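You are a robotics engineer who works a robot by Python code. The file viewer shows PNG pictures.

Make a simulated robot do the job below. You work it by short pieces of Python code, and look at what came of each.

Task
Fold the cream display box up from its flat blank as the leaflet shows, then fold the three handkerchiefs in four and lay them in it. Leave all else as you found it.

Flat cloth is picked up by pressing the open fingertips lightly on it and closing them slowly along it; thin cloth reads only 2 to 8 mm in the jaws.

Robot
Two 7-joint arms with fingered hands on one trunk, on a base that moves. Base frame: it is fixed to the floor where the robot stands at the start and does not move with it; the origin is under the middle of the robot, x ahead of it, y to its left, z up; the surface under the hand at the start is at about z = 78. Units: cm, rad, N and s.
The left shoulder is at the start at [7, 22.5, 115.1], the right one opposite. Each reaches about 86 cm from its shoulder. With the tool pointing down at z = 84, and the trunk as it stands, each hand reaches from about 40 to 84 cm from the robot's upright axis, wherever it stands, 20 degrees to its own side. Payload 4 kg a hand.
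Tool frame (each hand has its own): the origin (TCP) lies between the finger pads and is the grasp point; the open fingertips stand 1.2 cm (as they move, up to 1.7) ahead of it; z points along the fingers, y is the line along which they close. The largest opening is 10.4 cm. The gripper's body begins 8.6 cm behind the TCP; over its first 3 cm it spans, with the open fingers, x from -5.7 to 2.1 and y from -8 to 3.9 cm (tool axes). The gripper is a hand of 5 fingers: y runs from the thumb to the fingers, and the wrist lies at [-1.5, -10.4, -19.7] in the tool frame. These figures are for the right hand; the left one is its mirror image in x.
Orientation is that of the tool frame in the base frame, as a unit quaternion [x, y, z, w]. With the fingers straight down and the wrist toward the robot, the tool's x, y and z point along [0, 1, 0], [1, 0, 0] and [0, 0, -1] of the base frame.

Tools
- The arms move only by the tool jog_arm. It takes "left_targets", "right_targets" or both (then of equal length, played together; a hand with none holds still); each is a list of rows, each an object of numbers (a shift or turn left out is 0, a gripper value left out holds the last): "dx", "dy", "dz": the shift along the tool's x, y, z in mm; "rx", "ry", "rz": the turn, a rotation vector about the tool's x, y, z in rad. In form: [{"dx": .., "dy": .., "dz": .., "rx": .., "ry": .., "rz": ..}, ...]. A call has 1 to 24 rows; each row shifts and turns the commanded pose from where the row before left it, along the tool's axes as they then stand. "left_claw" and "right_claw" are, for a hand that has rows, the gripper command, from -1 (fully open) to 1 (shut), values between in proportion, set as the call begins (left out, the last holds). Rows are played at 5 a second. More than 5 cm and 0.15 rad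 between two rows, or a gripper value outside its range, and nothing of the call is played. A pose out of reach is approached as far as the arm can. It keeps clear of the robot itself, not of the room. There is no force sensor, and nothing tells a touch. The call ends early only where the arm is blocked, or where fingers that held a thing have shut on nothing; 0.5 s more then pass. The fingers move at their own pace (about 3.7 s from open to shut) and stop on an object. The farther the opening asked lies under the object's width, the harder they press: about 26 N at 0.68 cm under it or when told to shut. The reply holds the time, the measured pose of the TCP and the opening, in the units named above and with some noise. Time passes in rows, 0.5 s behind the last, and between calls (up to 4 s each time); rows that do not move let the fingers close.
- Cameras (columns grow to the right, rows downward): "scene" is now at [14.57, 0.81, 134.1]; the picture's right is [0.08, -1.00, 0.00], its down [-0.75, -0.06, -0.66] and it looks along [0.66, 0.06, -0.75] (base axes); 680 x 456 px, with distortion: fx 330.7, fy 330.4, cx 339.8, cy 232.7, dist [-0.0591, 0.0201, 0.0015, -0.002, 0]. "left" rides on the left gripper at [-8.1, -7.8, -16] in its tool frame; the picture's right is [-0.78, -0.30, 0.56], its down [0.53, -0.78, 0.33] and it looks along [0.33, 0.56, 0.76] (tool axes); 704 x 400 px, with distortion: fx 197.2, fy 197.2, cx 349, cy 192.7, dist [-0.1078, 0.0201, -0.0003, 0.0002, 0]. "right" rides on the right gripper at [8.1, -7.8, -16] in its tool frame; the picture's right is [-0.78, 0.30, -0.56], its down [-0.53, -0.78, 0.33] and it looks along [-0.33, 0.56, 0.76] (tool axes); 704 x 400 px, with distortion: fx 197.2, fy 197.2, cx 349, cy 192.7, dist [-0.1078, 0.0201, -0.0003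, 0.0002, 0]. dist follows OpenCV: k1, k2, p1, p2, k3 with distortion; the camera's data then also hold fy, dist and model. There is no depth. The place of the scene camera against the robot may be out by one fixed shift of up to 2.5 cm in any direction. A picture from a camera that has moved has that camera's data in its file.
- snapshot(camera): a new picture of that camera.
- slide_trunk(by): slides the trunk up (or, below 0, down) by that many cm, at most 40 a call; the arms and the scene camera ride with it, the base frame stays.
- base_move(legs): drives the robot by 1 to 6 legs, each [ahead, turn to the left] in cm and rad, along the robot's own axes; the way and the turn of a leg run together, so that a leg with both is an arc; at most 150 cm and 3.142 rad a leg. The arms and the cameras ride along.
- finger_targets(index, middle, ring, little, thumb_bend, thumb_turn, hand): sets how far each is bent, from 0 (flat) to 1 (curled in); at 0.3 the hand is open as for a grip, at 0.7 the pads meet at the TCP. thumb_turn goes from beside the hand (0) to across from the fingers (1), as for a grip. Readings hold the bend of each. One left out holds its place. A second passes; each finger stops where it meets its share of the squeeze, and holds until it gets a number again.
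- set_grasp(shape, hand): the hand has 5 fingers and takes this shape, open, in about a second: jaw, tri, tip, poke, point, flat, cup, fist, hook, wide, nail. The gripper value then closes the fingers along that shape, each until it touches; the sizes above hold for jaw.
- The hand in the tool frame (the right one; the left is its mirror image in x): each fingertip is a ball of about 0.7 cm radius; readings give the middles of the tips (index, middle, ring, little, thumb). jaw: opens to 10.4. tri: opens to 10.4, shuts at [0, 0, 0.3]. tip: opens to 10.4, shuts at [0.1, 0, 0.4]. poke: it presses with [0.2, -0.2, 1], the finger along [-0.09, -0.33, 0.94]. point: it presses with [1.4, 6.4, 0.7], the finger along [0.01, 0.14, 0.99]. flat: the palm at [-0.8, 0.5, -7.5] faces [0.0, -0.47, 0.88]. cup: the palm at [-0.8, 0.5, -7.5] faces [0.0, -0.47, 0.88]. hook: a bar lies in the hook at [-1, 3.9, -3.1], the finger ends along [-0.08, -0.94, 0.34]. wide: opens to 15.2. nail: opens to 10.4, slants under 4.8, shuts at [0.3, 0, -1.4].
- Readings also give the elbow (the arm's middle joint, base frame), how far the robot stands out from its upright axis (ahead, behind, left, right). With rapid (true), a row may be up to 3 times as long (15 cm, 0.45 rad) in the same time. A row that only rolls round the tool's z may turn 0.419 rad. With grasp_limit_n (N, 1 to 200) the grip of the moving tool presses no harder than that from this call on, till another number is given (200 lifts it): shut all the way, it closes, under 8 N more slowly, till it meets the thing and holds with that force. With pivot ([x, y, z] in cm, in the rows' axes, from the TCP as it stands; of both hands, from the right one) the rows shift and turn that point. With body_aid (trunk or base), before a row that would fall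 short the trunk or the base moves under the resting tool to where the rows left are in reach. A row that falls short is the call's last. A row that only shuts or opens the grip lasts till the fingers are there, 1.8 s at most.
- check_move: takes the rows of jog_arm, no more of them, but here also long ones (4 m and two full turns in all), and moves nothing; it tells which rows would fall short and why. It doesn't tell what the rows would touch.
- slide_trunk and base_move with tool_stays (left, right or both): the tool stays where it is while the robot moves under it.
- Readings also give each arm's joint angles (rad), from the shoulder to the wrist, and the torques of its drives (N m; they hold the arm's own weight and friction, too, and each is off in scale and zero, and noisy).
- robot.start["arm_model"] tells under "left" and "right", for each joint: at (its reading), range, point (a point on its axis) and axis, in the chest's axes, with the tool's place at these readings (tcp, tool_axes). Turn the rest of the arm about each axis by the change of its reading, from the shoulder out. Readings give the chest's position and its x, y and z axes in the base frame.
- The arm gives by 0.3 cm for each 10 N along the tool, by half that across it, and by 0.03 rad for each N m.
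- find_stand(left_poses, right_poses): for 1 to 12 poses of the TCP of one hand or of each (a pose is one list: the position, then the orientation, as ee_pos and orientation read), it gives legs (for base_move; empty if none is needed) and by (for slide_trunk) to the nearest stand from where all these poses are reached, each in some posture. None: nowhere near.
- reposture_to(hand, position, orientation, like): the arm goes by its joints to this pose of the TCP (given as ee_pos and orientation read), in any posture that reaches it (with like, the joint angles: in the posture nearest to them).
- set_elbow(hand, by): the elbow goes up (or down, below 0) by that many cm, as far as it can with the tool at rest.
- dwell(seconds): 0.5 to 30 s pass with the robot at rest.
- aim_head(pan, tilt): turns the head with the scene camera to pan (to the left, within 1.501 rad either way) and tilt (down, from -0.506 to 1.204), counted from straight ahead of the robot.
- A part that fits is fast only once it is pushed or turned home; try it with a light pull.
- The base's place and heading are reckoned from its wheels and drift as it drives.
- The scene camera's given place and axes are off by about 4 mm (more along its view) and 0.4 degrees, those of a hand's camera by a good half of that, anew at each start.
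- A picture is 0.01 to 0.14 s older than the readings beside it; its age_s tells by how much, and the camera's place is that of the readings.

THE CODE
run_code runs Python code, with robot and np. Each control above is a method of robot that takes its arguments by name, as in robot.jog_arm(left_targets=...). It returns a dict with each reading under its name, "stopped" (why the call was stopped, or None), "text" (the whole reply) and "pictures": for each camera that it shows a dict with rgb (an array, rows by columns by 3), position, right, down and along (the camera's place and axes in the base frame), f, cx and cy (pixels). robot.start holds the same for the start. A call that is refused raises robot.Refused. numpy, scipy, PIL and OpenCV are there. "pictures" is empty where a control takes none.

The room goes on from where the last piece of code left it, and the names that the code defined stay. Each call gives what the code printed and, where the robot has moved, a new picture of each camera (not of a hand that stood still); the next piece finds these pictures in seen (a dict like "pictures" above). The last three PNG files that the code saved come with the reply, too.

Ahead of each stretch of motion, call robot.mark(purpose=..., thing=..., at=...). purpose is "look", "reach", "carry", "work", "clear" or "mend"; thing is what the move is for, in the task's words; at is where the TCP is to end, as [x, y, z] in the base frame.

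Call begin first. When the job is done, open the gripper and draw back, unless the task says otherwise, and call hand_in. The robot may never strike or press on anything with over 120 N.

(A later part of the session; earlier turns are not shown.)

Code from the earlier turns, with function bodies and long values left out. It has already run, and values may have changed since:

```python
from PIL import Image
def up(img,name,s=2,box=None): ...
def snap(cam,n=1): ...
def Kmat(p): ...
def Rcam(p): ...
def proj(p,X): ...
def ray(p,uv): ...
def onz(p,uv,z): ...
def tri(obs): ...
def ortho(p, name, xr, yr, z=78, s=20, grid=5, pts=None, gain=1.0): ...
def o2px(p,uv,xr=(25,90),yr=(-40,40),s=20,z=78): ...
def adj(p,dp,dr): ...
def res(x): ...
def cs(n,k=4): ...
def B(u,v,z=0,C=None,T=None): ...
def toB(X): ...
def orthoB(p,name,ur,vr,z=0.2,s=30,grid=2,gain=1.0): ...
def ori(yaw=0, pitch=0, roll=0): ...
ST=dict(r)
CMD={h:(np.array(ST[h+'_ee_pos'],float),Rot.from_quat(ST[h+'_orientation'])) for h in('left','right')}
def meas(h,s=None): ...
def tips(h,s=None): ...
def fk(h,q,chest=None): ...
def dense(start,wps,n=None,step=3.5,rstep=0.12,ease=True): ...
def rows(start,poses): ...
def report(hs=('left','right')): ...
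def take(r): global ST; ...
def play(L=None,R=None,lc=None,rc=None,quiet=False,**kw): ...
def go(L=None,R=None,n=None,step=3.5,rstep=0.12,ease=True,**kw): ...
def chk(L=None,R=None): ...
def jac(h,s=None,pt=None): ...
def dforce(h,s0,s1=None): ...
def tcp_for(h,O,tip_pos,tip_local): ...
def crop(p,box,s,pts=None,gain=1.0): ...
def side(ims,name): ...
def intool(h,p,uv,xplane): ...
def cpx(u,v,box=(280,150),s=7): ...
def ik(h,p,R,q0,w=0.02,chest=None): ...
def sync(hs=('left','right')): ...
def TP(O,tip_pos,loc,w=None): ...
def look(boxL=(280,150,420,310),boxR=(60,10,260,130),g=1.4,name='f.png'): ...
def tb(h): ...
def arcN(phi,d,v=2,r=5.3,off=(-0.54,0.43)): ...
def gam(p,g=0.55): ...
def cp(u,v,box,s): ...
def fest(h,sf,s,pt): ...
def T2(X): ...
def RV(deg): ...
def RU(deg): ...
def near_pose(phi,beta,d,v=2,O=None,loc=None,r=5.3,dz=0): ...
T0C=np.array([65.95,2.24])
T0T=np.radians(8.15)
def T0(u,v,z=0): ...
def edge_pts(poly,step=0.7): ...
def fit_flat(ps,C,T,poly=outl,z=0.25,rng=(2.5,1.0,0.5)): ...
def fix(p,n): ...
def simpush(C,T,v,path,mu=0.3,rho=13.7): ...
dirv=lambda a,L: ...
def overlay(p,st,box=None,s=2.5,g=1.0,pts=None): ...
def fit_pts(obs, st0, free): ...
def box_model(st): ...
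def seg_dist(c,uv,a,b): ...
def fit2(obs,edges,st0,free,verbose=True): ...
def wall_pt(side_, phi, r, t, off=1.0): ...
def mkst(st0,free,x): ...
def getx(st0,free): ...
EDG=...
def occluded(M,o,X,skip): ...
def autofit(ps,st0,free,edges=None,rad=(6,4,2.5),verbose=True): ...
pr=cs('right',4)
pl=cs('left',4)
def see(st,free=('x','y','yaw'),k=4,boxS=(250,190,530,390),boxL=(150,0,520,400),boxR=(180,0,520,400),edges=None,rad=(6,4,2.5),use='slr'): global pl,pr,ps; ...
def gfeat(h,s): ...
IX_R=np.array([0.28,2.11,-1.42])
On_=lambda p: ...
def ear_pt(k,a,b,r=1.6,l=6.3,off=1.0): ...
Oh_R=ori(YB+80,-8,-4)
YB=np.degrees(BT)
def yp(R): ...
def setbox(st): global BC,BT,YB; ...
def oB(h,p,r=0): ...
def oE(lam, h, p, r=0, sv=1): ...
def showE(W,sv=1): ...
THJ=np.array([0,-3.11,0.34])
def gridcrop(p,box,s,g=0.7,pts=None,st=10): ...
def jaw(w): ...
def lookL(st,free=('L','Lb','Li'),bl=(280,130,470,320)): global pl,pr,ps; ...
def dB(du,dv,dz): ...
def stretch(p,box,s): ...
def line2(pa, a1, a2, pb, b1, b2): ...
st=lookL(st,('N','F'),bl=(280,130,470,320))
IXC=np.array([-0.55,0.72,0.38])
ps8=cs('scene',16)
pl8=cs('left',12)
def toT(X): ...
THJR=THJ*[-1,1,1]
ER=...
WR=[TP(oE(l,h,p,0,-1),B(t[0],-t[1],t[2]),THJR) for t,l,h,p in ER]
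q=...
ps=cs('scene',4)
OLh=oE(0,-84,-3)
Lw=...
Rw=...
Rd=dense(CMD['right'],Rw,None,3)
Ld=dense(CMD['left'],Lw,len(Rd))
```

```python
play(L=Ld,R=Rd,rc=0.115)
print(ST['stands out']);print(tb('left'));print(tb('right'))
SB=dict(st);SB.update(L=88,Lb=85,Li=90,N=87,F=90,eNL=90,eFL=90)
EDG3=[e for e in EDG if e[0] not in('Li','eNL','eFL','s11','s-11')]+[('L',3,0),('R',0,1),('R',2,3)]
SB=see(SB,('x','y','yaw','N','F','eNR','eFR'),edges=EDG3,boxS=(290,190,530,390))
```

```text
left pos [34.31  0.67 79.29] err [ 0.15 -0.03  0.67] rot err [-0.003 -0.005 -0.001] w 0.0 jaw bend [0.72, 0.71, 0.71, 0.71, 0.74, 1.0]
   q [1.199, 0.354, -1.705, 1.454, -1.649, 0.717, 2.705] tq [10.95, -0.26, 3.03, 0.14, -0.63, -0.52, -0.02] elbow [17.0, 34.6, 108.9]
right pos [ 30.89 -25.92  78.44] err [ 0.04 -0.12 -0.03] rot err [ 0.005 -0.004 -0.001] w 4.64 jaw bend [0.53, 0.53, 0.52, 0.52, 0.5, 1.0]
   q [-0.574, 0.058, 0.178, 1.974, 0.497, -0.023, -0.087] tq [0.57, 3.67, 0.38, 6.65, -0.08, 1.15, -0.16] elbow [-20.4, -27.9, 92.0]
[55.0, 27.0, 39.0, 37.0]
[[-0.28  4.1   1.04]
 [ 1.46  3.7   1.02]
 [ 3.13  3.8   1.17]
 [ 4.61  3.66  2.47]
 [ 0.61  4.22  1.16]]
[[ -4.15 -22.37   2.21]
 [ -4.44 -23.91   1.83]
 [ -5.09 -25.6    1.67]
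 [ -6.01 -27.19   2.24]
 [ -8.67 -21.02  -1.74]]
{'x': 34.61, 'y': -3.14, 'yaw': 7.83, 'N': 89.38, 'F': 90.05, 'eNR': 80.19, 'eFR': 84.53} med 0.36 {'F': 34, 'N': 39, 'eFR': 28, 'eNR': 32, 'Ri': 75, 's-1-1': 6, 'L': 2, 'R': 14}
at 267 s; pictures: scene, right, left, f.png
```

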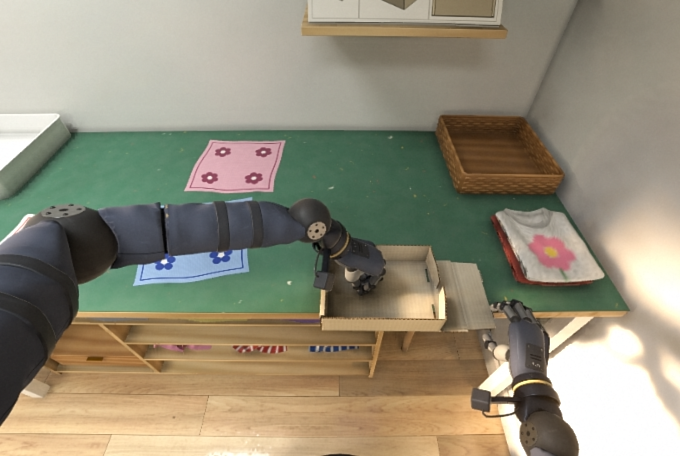

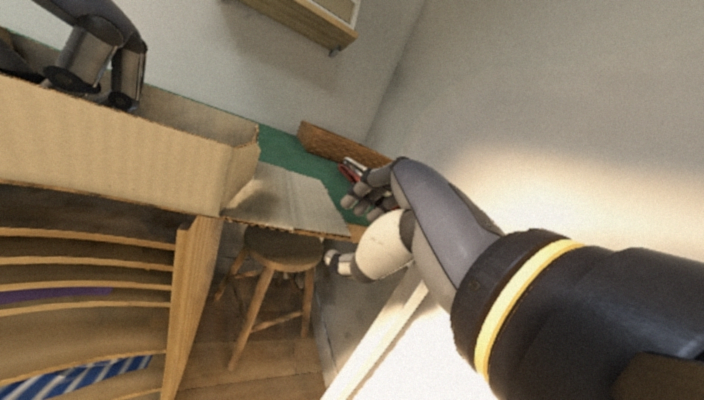

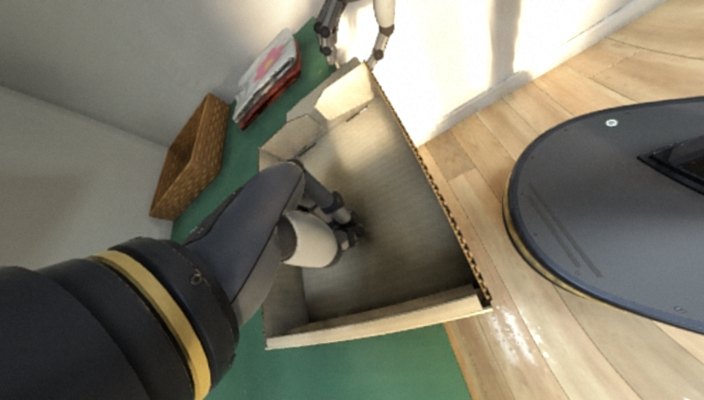

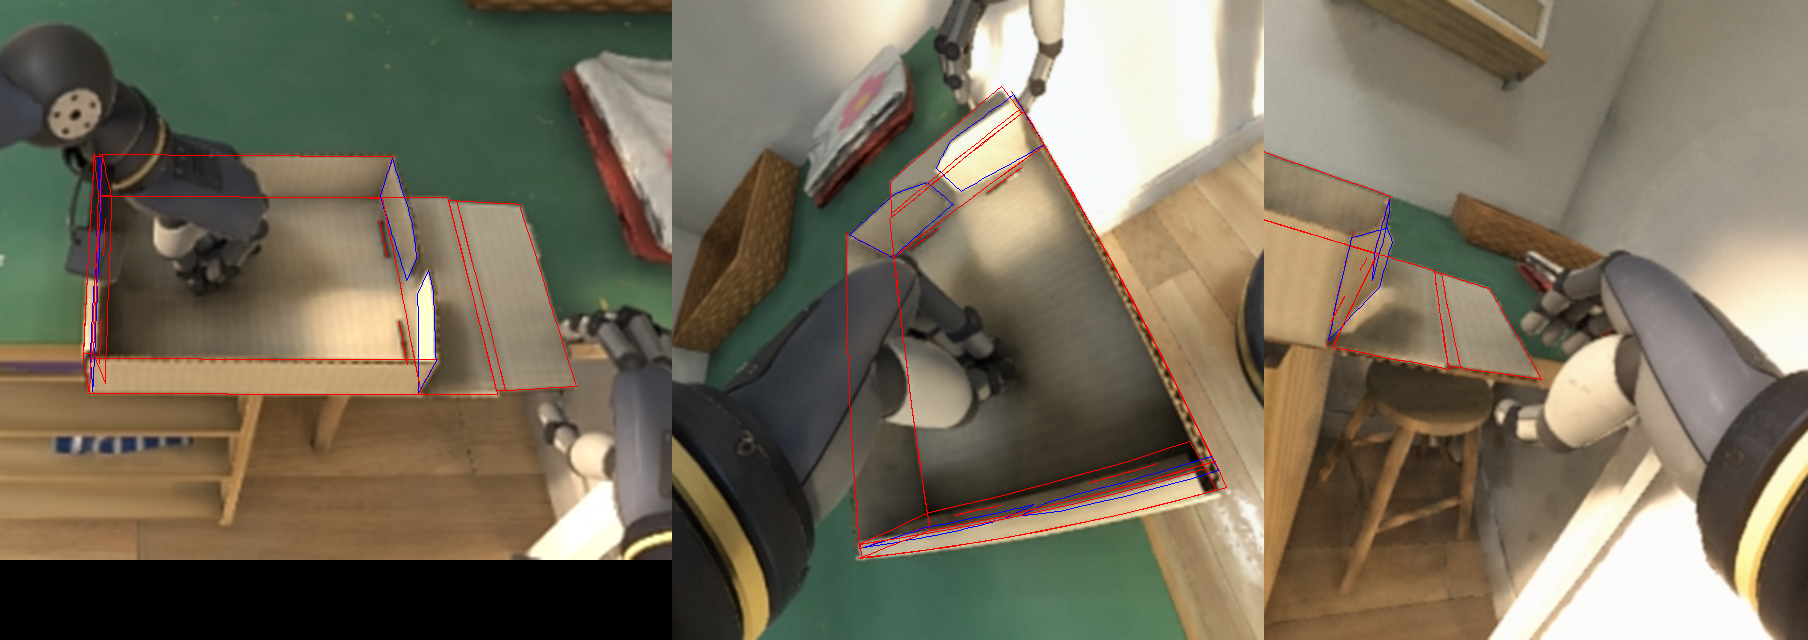

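```python
setbox(SB)
THJR=np.array(ST['right_fingertips'][4]);print(ST['right_fingertips'])
ER=[((-6.3,20.7,-1.5),15,10,45),((-5.8,20.5,2.0),27,10,45),((-5.0,19.3,4.3),35,10,45),((-4.4,17.3,5.6),35,10,45),((-3.9,15.2,5.9),30,8,45),((-3.3,13.7,5.3),16,0,45),((-2.8,12.9,4.9),0,-16,45),((-2.2,12.55,4.9),0,-45,45)]
W=[TP(oE(l,h,p,0,-1),B(t[0],-t[1],t[2]),THJR) for t,l,h,p in ER]
robot.mark(purpose='work',thing='right end wall of the cream display box',at=list(map(float,W[-1][0])))
go(R=W,step=2.0)
print(ST['stands out']);print(tb('right'))
EDG4=[('F',1,2),('N',1,2),('Ri',0,1),('Ri',1,2),('Ri',2,3),('R',0,1),('R',2,3),('R',3,0),('Rb',1,2),('L',3,0)]
def lookR(st,free=('R','Rb','Ri'),br=(220,130,410,320)):
    global ps,pr,pl
    ps=cs('scene',6);pr=cs('right',6);pl=cs('left',6)
    if free: st=autofit([ps,pl,pr],st,list(free),EDG4,(5,3,2))
    T_=tips('right')
    side([overlay(ps,st,(385,220,485,340),5.5,0.7,T_),overlay(pr,st,br,3.4,0.8,T_),overlay(pl,st,(230,10,420,190),3.5,0.7,T_)],'c.png')
    side([gridcrop(ps,(385,220,485,340),7,pts=T_),gridcrop(pl,(230,10,420,190),4.7,0.6)],'d.png')
    for k in('R','Ri'): print(k,np.array([toB(x) for x in box_model(st)[k][1:3]]).round(2).tolist())
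    return st
st=dict(SB);st.update(R=91,Rb=22,Ri=22,eNR=90,eFR=90)
st=lookR(st)
```

```text
[[0.53, 3.01, 0.47], [-1.08, 3.03, 0.43], [-2.84, 2.99, -0.02], [-4.36, 3.21, -1.18], [0.0, -3.12, 0.2]]
right pos [ 35.52 -14.44  85.26] err [ 0.13 -0.21  0.01] rot err [0.006 0.002 0.001] w 4.67 jaw bend [0.52, 0.53, 0.52, 0.52, 0.53, 1.0]
   q [0.187, 1.108, -0.852, 1.85, 0.489, 0.297, 0.389] tq [8.66, 10.6, 3.96, 4.27, -0.29, 0.87, -0.15] elbow [3.5, -51.4, 105.2]
[56.0, 27.0, 39.0, 59.0]
[[  0.65  -9.02   9.2 ]
 [  1.85 -10.36   9.1 ]
 [  2.86 -11.85   9.38]
 [  3.46 -13.4   10.35]
 [ -2.08 -12.72   4.86]]
{'R': 91.38, 'Rb': -8.96, 'Ri': 58.96} med 0.52 {'F': 12, 'N': 35, 'Ri': 49, 'R': 25, 'Rb': 12, 'L': 2}
R [[8.5, -11.37, 5.6], [-8.5, -11.37, 5.6]]
Ri [[7.9, -7.47, 9.43], [-7.9, -7.47, 9.43]]
at 272 s; pictures: scene, right, c.png, d.png
```

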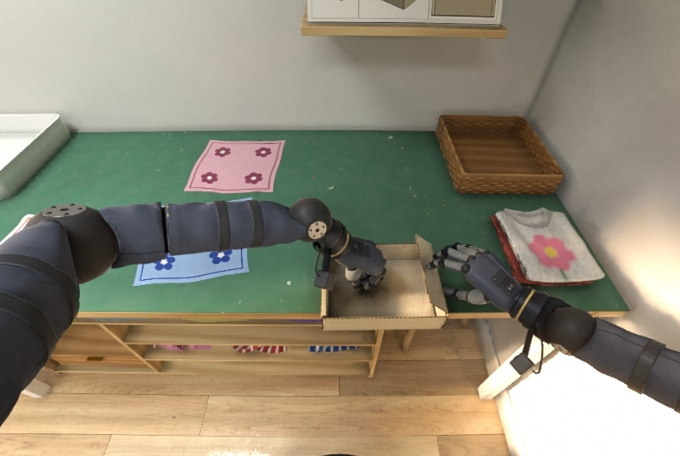

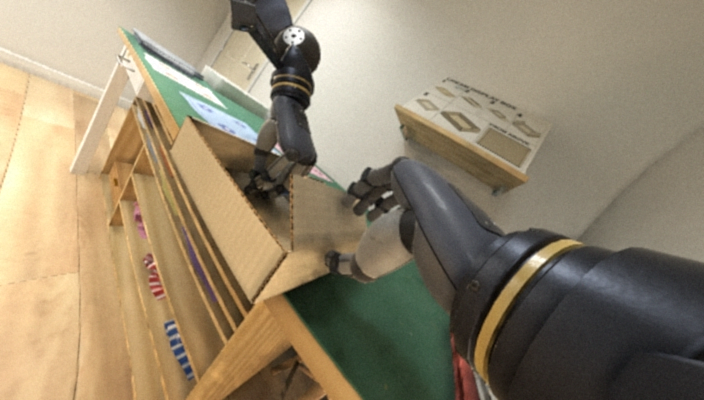

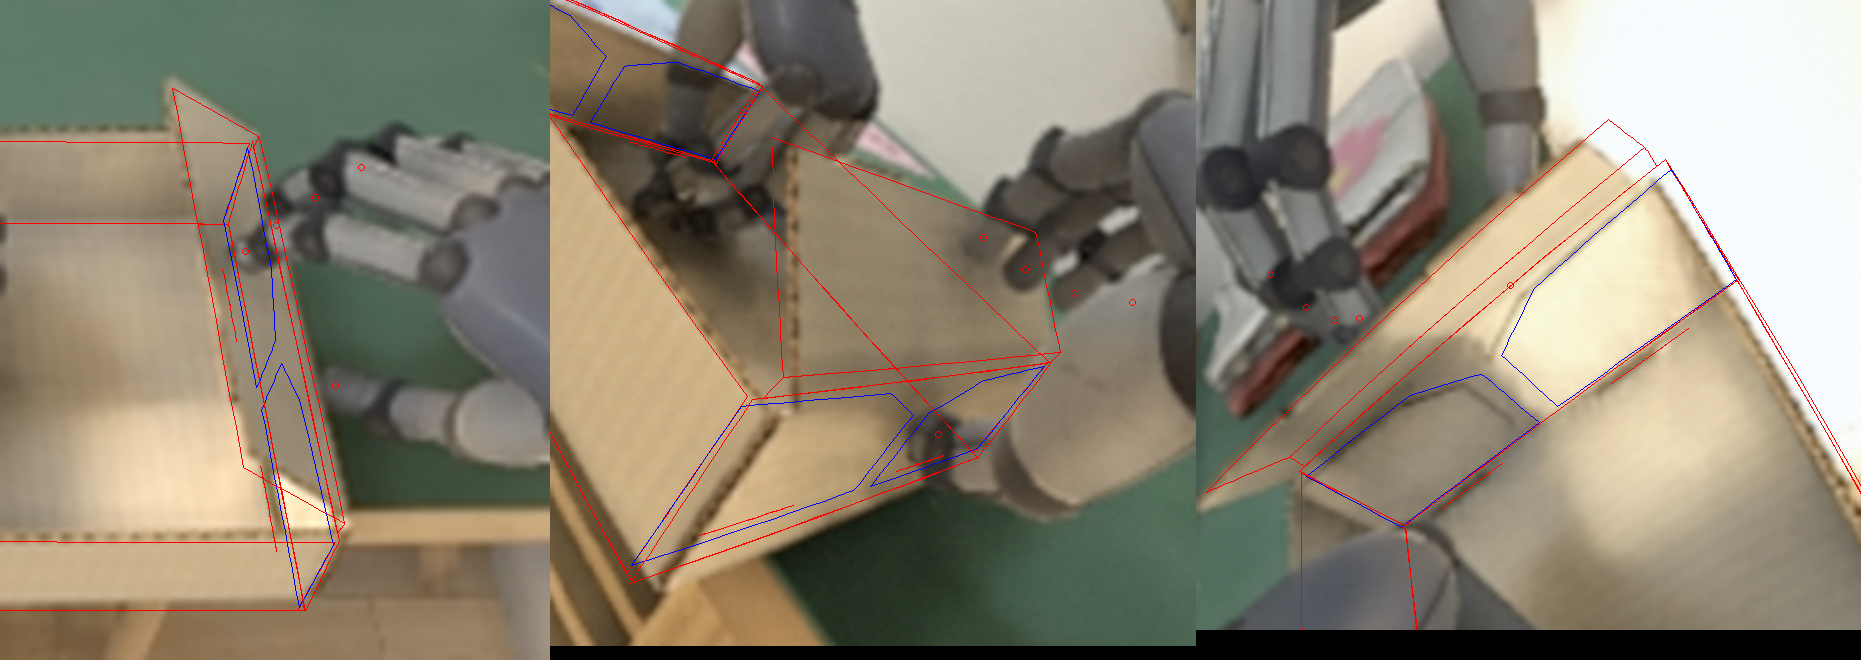

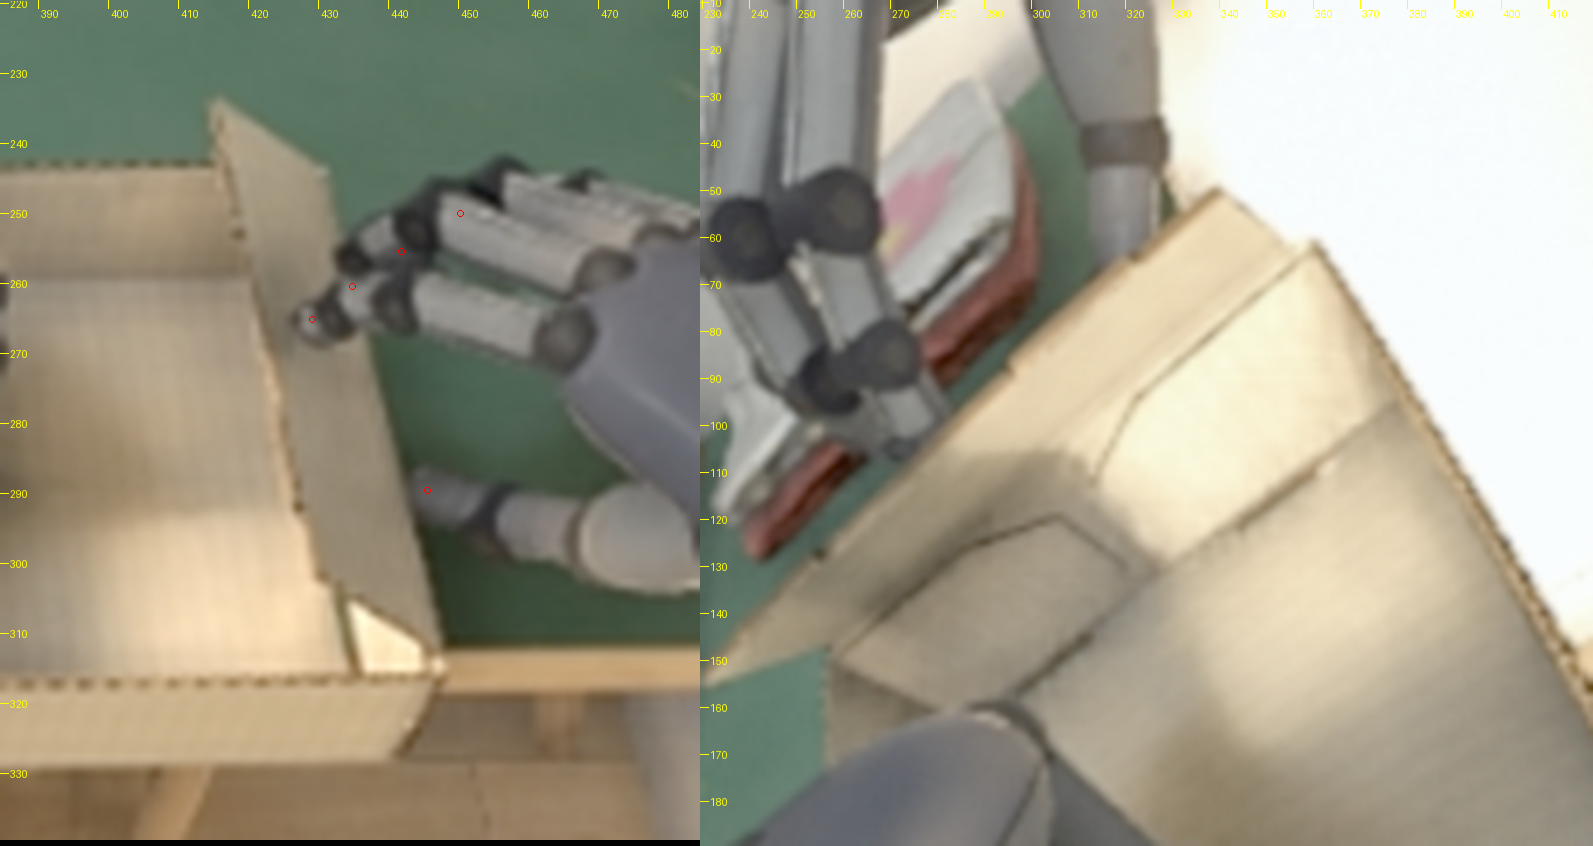

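```python
st=autofit([ps,pl,pr],st,['x','y','yaw','R','Rb','Ri'],EDG4,(6,4,2.5))
setbox(st)
print(tb('right'))
take(robot.set_elbow(hand='right',by=-9)); print(ST['stands out'])
IXJR=np.array([0.55,3.02,0.45])
ER=[((-0.6,12.55,4.7),0,-72,38),((0.3,12.5,4.4),0,-90,26),((0.4,12.45,4.2),0,-90,14)]
W=[TP(oE(l,h,p,0,-1),B(t[0],-t[1],t[2]),THJR) for t,l,h,p in ER]
for p,O in W: print(toB(p+O.apply(IXJR)).round(2))
robot.mark(purpose='work',thing='right inner wall of the cream display box',at=list(map(float,W[-1][0])))
go(R=W,step=1.6,rc=0.22)
print(ST['stands out']);print(tb('right'))
st.update(R=90,Rb=60,Ri=50)
st=lookR(st,('x','y','yaw','R','Rb','Ri'))
```

```text
{'x': 34.89, 'y': -3.35, 'yaw': 9.32, 'R': 94.92, 'Rb': -13.41, 'Ri': 59.18} med 0.47 {'F': 11, 'N': 44, 'Ri': 60, 'R': 39, 'Rb': 14, 'L': 3}
[[  0.17  -8.78   9.2 ]
 [  1.34 -10.15   9.1 ]
 [  2.31 -11.67   9.38]
 [  2.87 -13.23  10.35]
 [ -2.65 -12.41   4.86]]
[56.0, 27.0, 39.0, 52.0]
[ 0.42 -7.63  8.28]
[-0.25 -6.87  6.87]
[-0.15 -6.43  5.44]
right pos [ 36.91 -12.71  83.23] err [ 0.09 -0.08  0.08] rot err [-0.001 -0.     0.003] w 4.05 jaw bend [0.54, 0.54, 0.54, 0.54, 0.55, 1.0]
   q [0.627, 0.749, -0.745, 1.461, -1.36, 1.255, 1.829] tq [14.39, 7.83, 5.4, 2.69, 0.53, -0.12, -0.22] elbow [14.0, -42.5, 101.2]
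[56.0, 27.0, 39.0, 52.0]
[[ -0.15  -6.77   5.5 ]
 [  1.56  -6.77   5.51]
 [  3.33  -6.87   5.92]
 [  4.79  -6.94   7.08]
 [  0.53 -12.3    4.26]]
{'x': 34.9, 'y': -3.55, 'yaw': 8.96, 'R': 98.66, 'Rb': 37.88, 'Ri': 63.39} med 0.4 {'F': 12, 'N': 53, 'Ri': 38, 'R': 16, 'Rb': 17, 'L': 2}
R [[8.41, -10.94, 5.54], [-8.59, -10.83, 5.54]]
Ri [[7.85, -5.67, 4.25], [-7.95, -5.57, 4.25]]
at 277 s; pictures: scene, right, c.png, d.png
```

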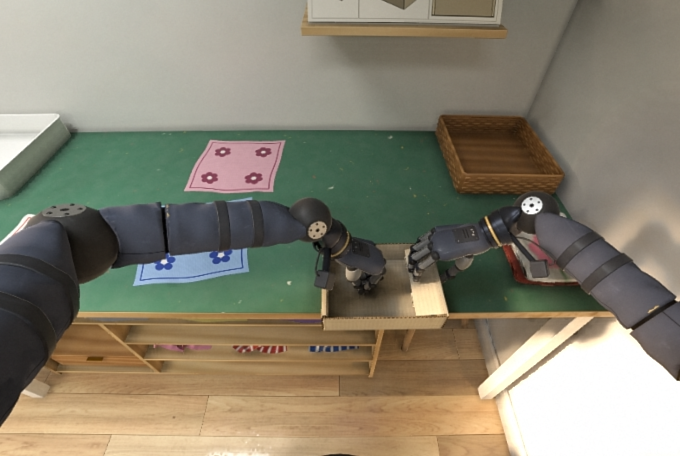

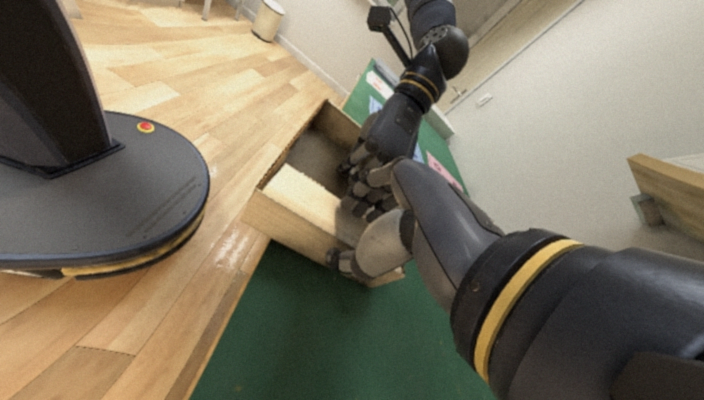

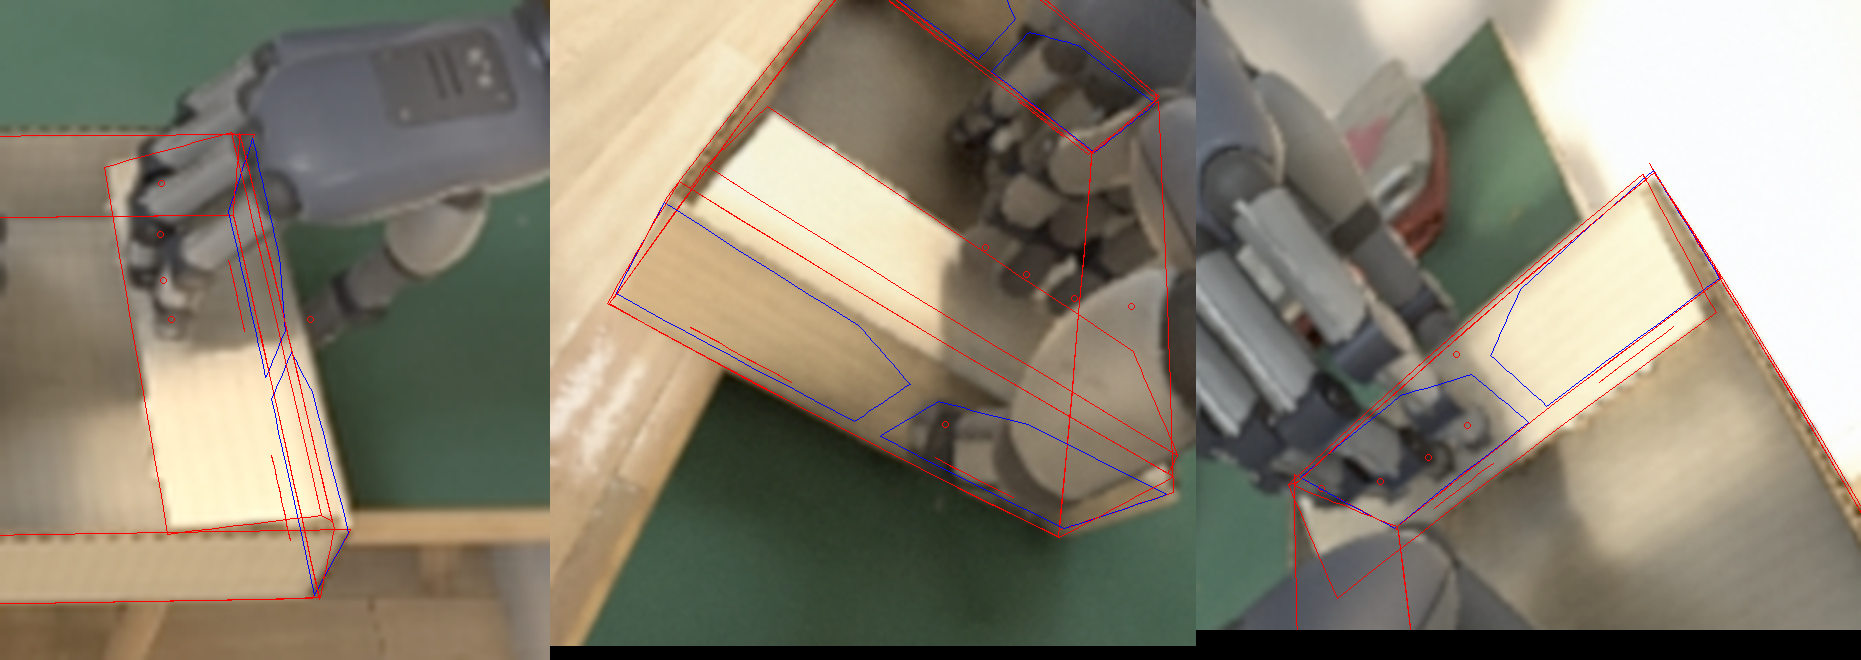

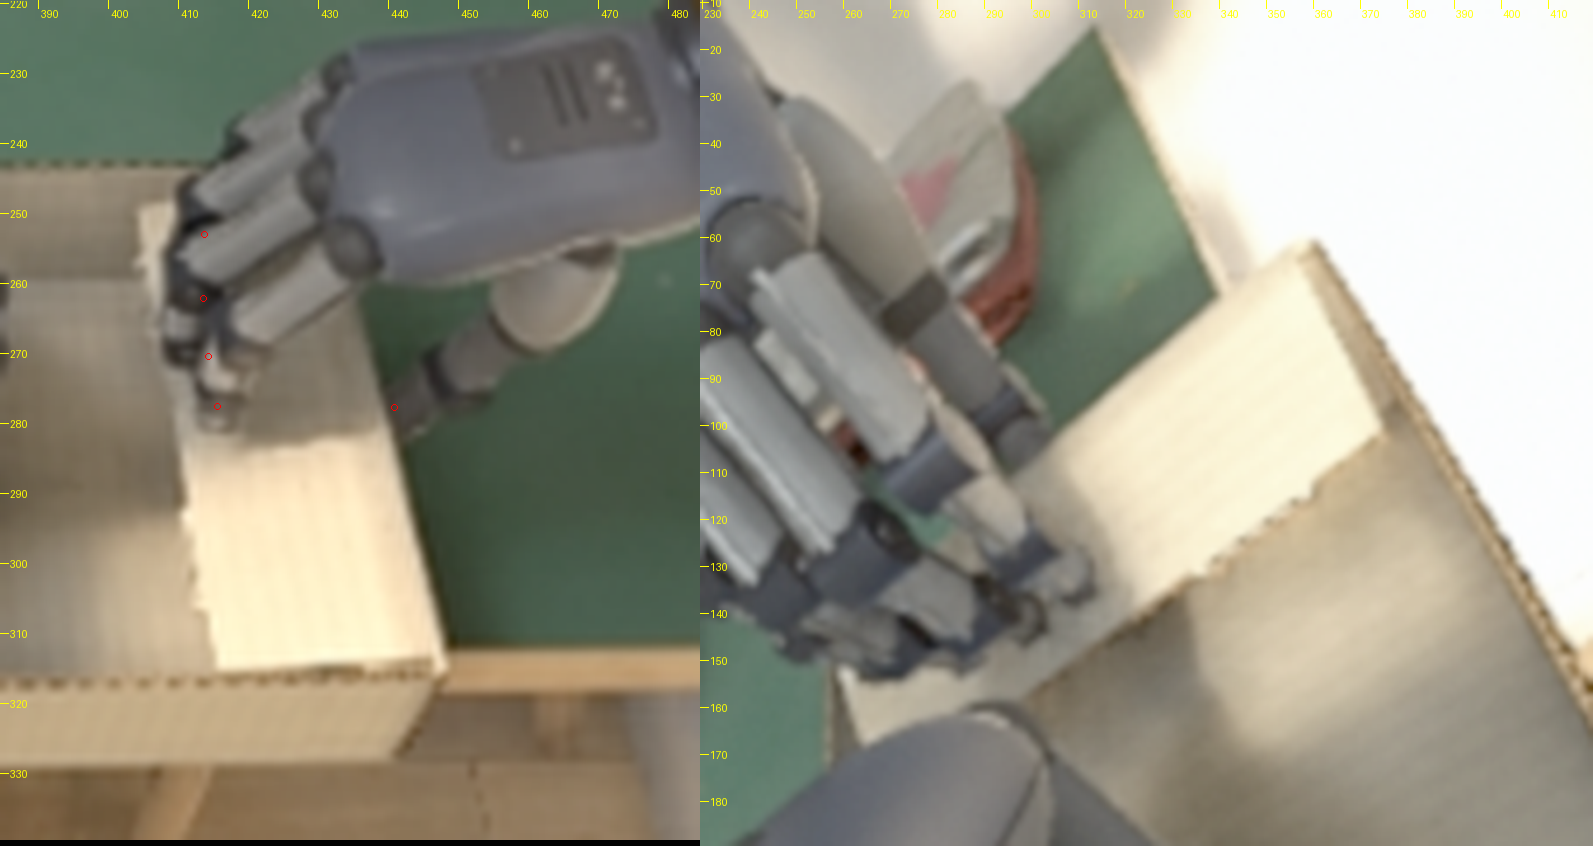

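```python
th3R=np.array([0.0,-2.3,0.3]); ix3R=np.array([0.6,2.22,0.4])
W=[TP(oE(0,-90,6,0,-1),B(0.4,-12.55,3.9),(th3R+THJR)/2),TP(oE(0,-90,-2,0,-1),B(0.4,-12.45,3.0),th3R)]
go(R=W,n=5,rc=0.42,quiet=True); print(tb('right')[[0,1,4]])
W=[(B(0.4,-10.35,2.3),oE(0,-90,-3,0,-1)),(B(0.4,-10.5,1.85),oE(0,-90,-2,0,-1))]
go(R=W,n=4,rc=0.54)
print(tb('right'))
st.update(R=90,Rb=85,Ri=70)
st=lookR(st,None)
```

```text
[[ -0.22  -7.98   3.03]
 [  1.52  -7.82   2.97]
 [  0.47 -12.21   3.28]]
right pos [ 37.07 -13.64  80.22] err [0.08 0.01 0.37] rot err [-0.003 -0.005  0.006] w 2.43 jaw bend [0.62, 0.61, 0.63, 0.64, 0.61, 1.0]
   q [0.707, 0.733, -0.892, 1.51, -1.628, 1.253, 2.009] tq [12.19, 7.4, 3.25, 1.73, -0.41, 0.21, -0.25] elbow [15.6, -41.8, 102.1]
[[ -0.12  -8.78   1.82]
 [  1.63  -8.6    1.77]
 [  3.22  -8.76   2.21]
 [  4.79  -8.73   3.37]
 [  0.43 -12.08   2.09]]
R [[8.41, -11.75, 5.6], [-8.59, -11.64, 5.6]]
Ri [[7.83, -8.94, 1.03], [-7.97, -8.84, 1.03]]
at 279 s; pictures: scene, right, c.png, d.png
```

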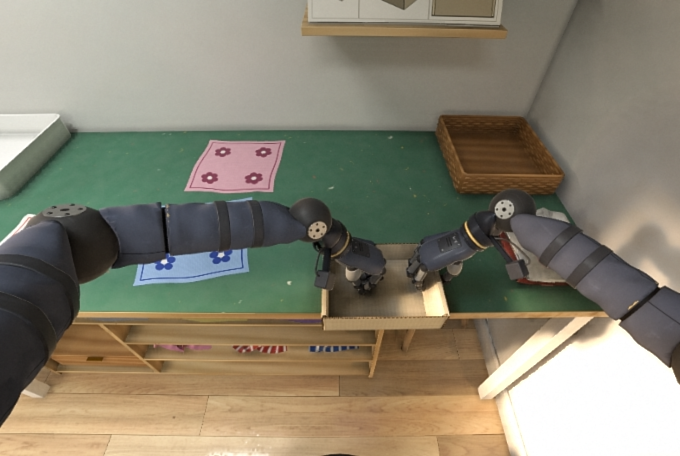

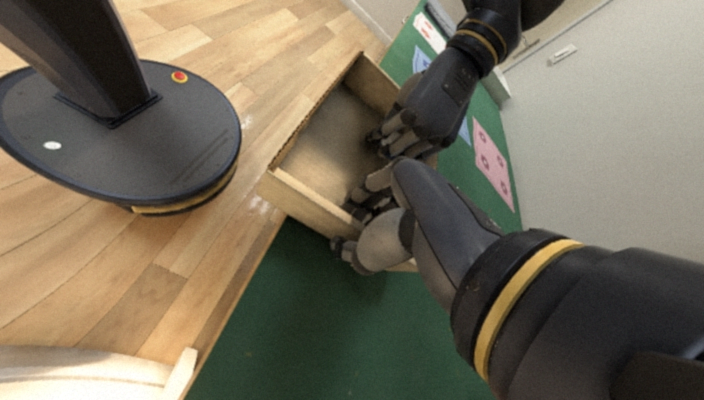

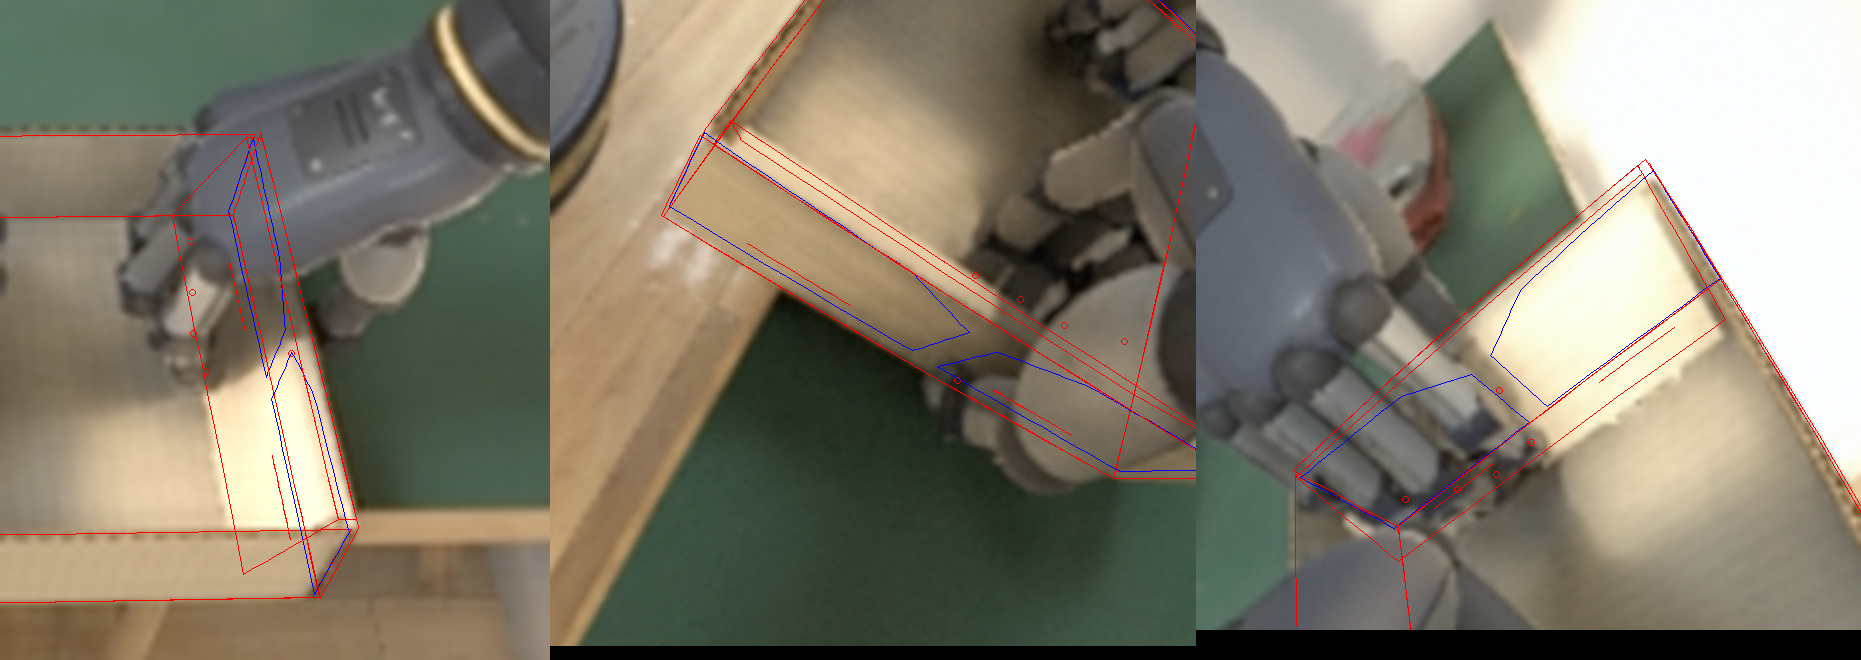

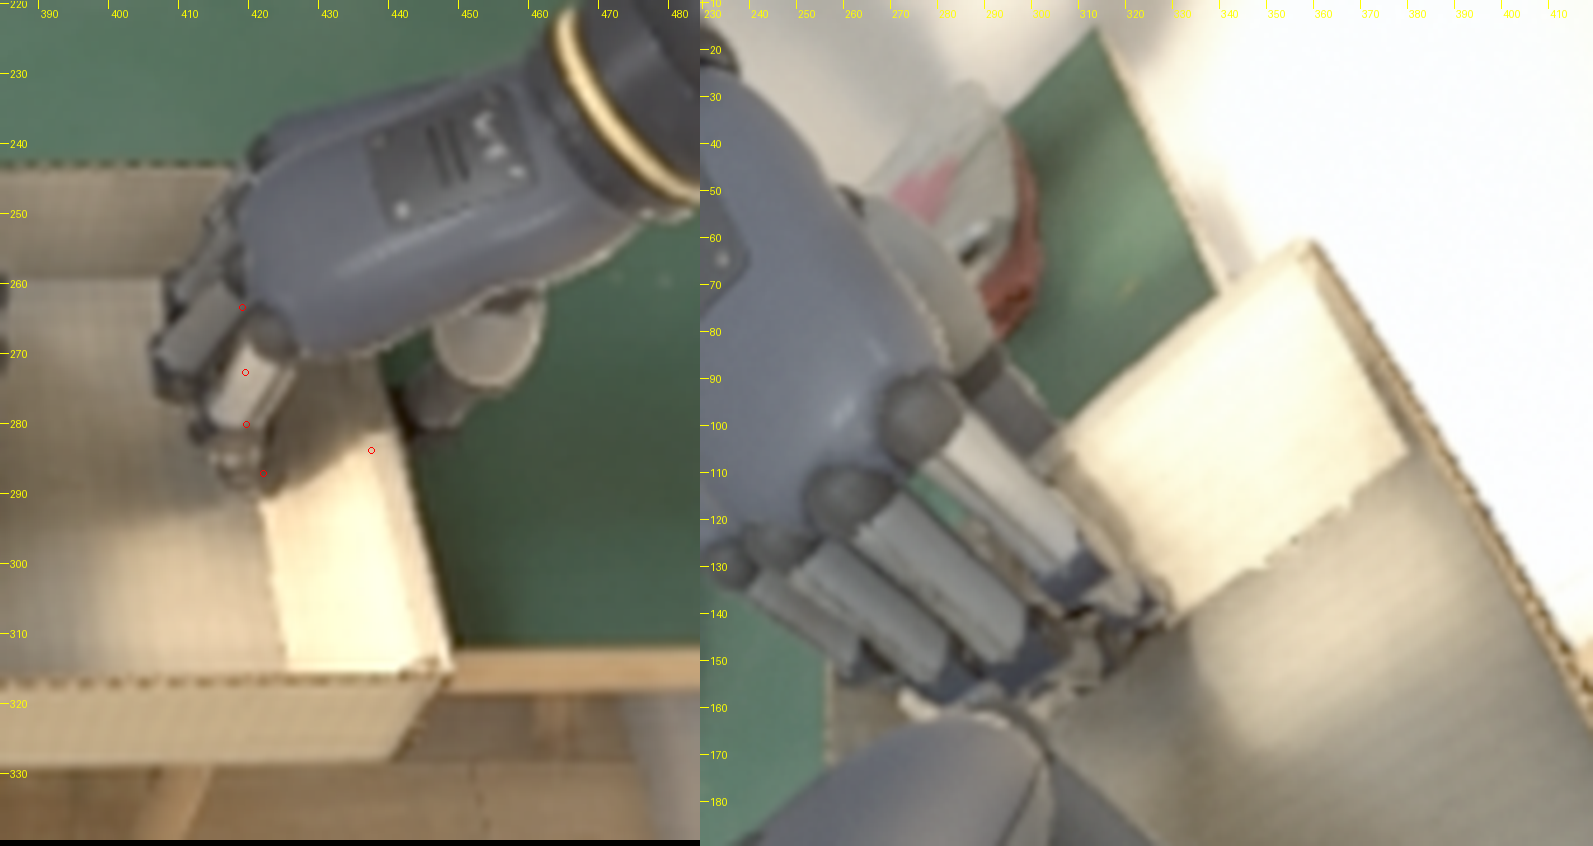

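```python
W=[(B(0.4,-11.15,1.95),oE(0,-90,3,0,-1))]
robot.mark(purpose='work',thing='tabs of the right inner wall into their slots',at=list(map(float,W[-1][0])))
P_=dense(CMD['right'],W,5,ease=False)
r=play(R=P_+[P_[-1]]*4,rc=1.0)
print(ST['right_fingertips']);print(tb('right'))
st.update(R=90,Rb=85,Ri=95)
st=lookR(st,None)
```

```text
right pos [ 37.21 -14.51  80.02] err [ 0.12 -0.22  0.07] rot err [ 0.002 -0.004  0.002] w 1.54 jaw bend [0.68, 0.67, 0.67, 0.66, 0.66, 1.0]
   q [0.667, 0.75, -0.843, 1.468, -1.529, 1.237, 1.906] tq [14.77, 6.94, 4.47, 2.72, 0.17, 0.06, -0.14] elbow [14.6, -42.4, 101.7]
[[0.6, 1.21, 0.27], [-1.16, 1.27, 0.22], [-2.7, 1.33, -0.13], [-4.3, 1.33, -1.15], [0.04, -0.58, -0.03]]
[[ -0.12 -10.16   1.81]
 [  1.64 -10.1    1.87]
 [  3.18 -10.06   2.23]
 [  4.77 -10.11   3.26]
 [  0.44 -11.97   2.02]]
R [[8.41, -11.75, 5.6], [-8.59, -11.64, 5.6]]
Ri [[7.81, -11.09, 0.56], [-7.99, -11.0, 0.56]]
at 282 s; pictures: scene, right, c.png, d.png
```

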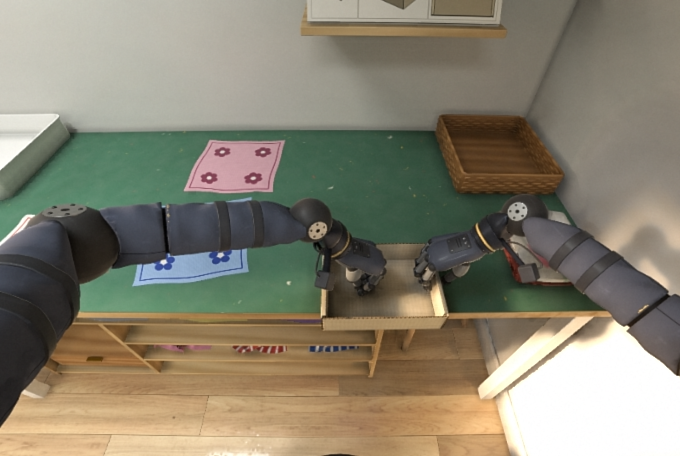

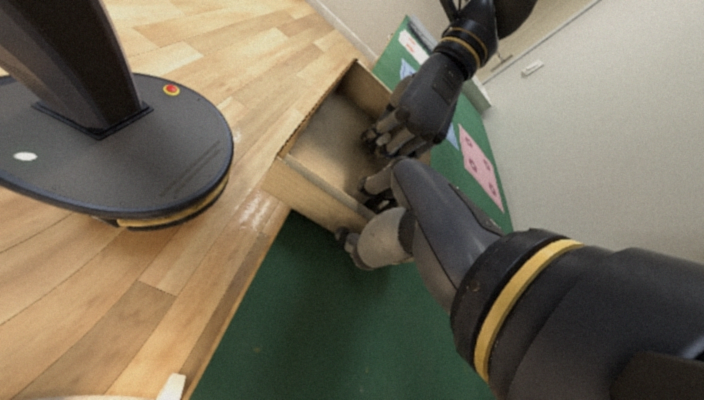

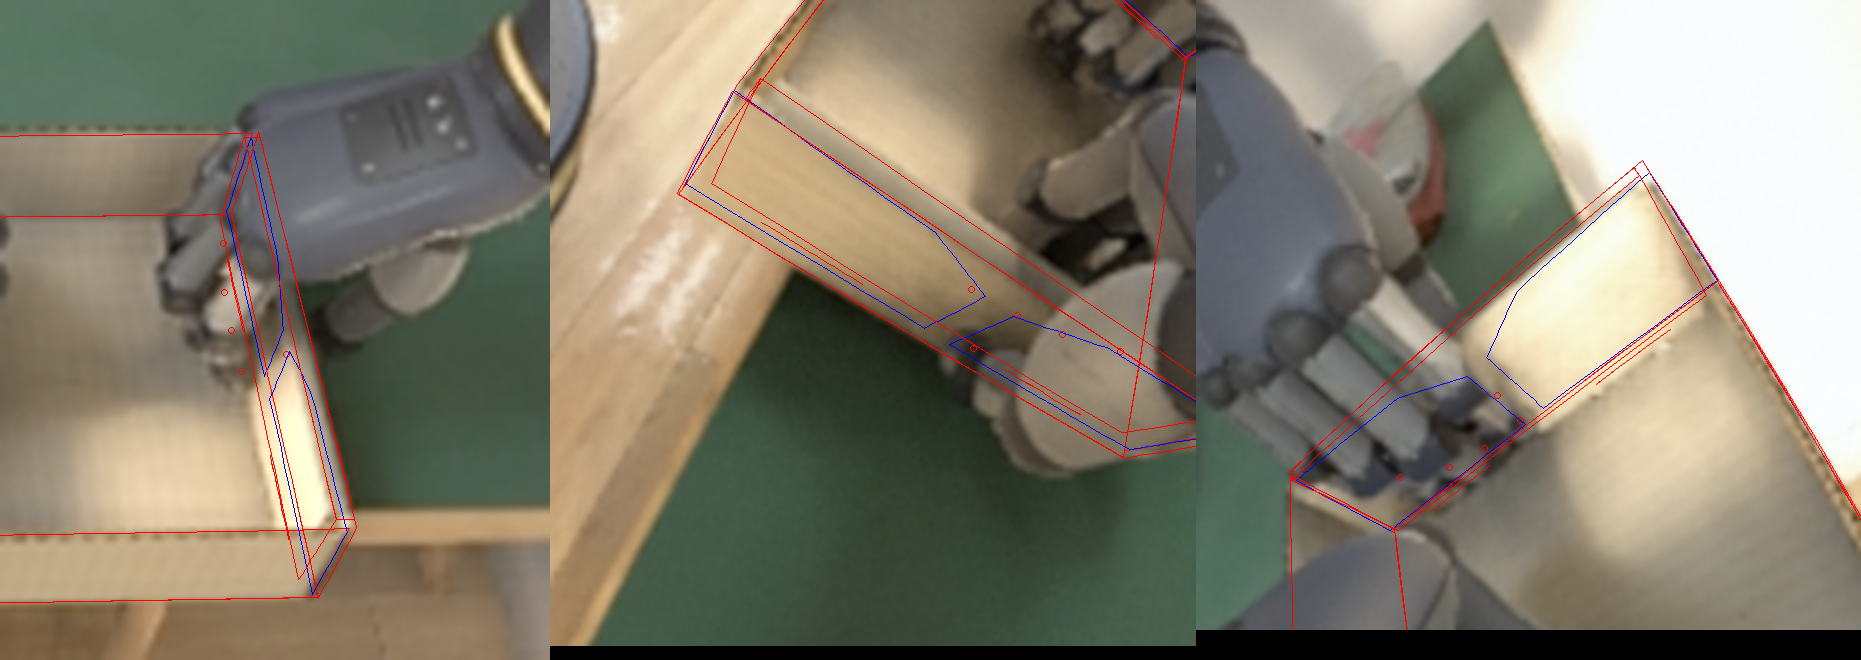

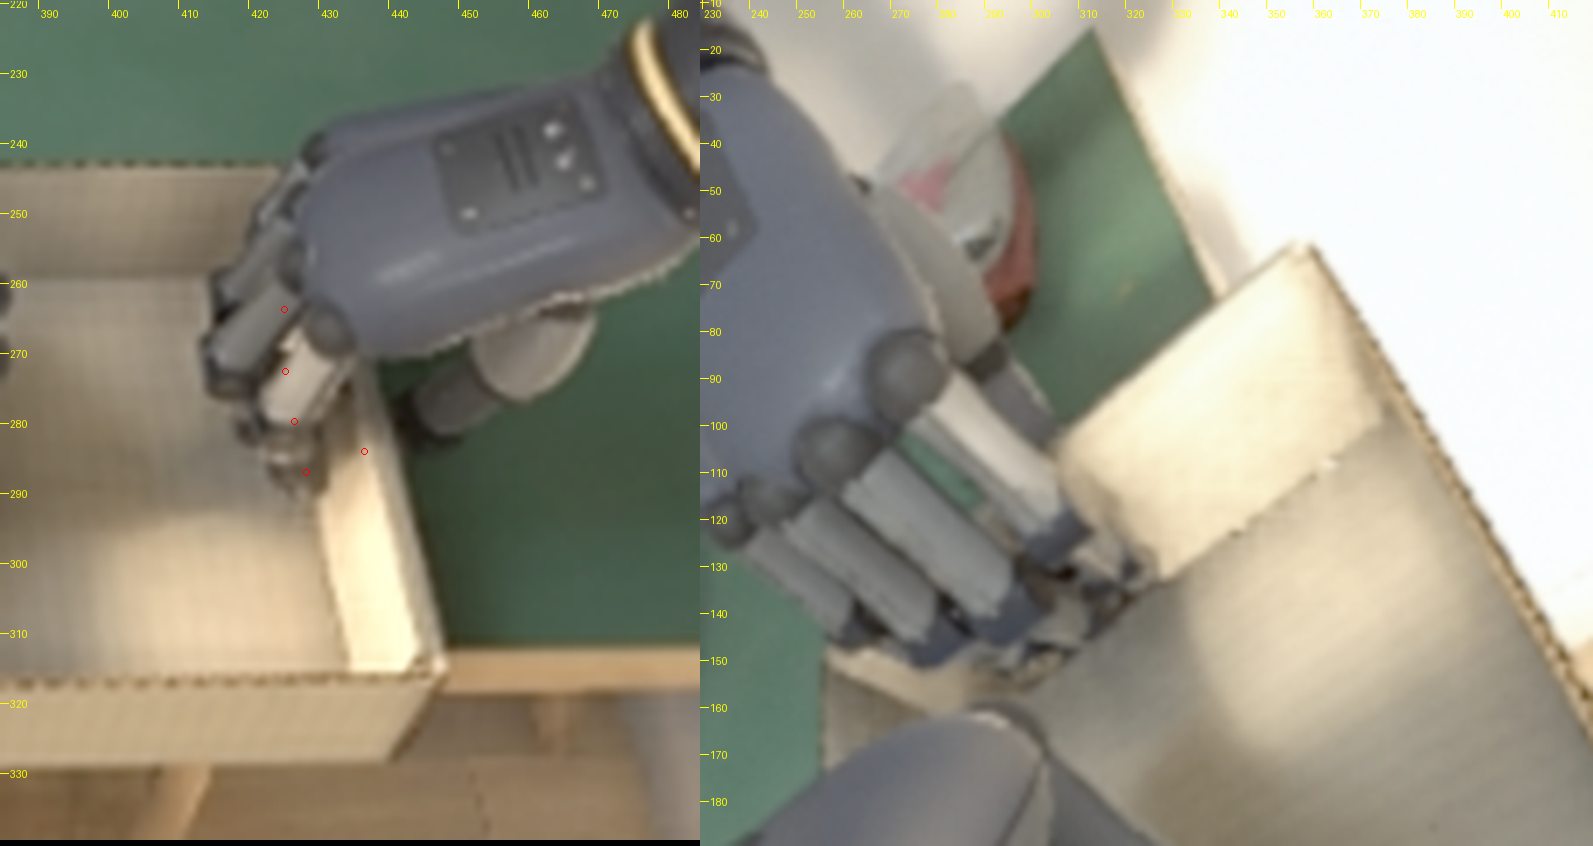

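```python
report()
print(st)
```

```text
left pos [34.46  0.45 79.24] err [ 0.3  -0.25  0.62] rot err [-0.004 -0.003  0.001] w 0.0 jaw bend [0.73, 0.72, 0.71, 0.71, 0.74, 1.0]
   q [1.199, 0.349, -1.705, 1.449, -1.649, 0.717, 2.707] tq [10.4, 1.07, 2.6, 0.48, -0.43, 0.08, 0.04] elbow [17.1, 34.5, 108.9]
right pos [ 37.21 -14.51  80.02] err [ 0.12 -0.22  0.07] rot err [ 0.002 -0.004  0.002] w 1.54 jaw bend [0.68, 0.67, 0.67, 0.66, 0.66, 1.0]
   q [0.667, 0.75, -0.843, 1.468, -1.529, 1.237, 1.906] tq [14.77, 6.94, 4.47, 2.72, 0.17, 0.06, -0.14] elbow [14.6, -42.4, 101.7]
{'C': array([34.90377043, -3.54530922]), 'T': np.float64(0.15635039752408225), 'F': np.float64(90.04562331391891), 'N': np.float64(89.3773233250391), 'eNR': 90, 'eFR': 90, 'eNL': 90, 'eFL': 90, 'L': 88, 'Lb': 85, 'Li': 90, 'R': 90, 'Rb': 85, 'Ri': 95}
at 282 s; pictures: none, as the robot has not moved
```

```python
st=lookR(st,None)
Image.fromarray(ps['rgb']).resize((1360,912),Image.LANCZOS).save('e.png')
print(tb('right'))
```

```text
R [[8.41, -11.75, 5.6], [-8.59, -11.64, 5.6]]
Ri [[7.81, -11.09, 0.56], [-7.99, -11.0, 0.56]]
[[ -0.12 -10.16   1.81]
 [  1.64 -10.1    1.87]
 [  3.18 -10.06   2.23]
 [  4.77 -10.11   3.26]
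 [  0.44 -11.97   2.02]]
at 282 s; pictures: c.png, d.png, e.png
```

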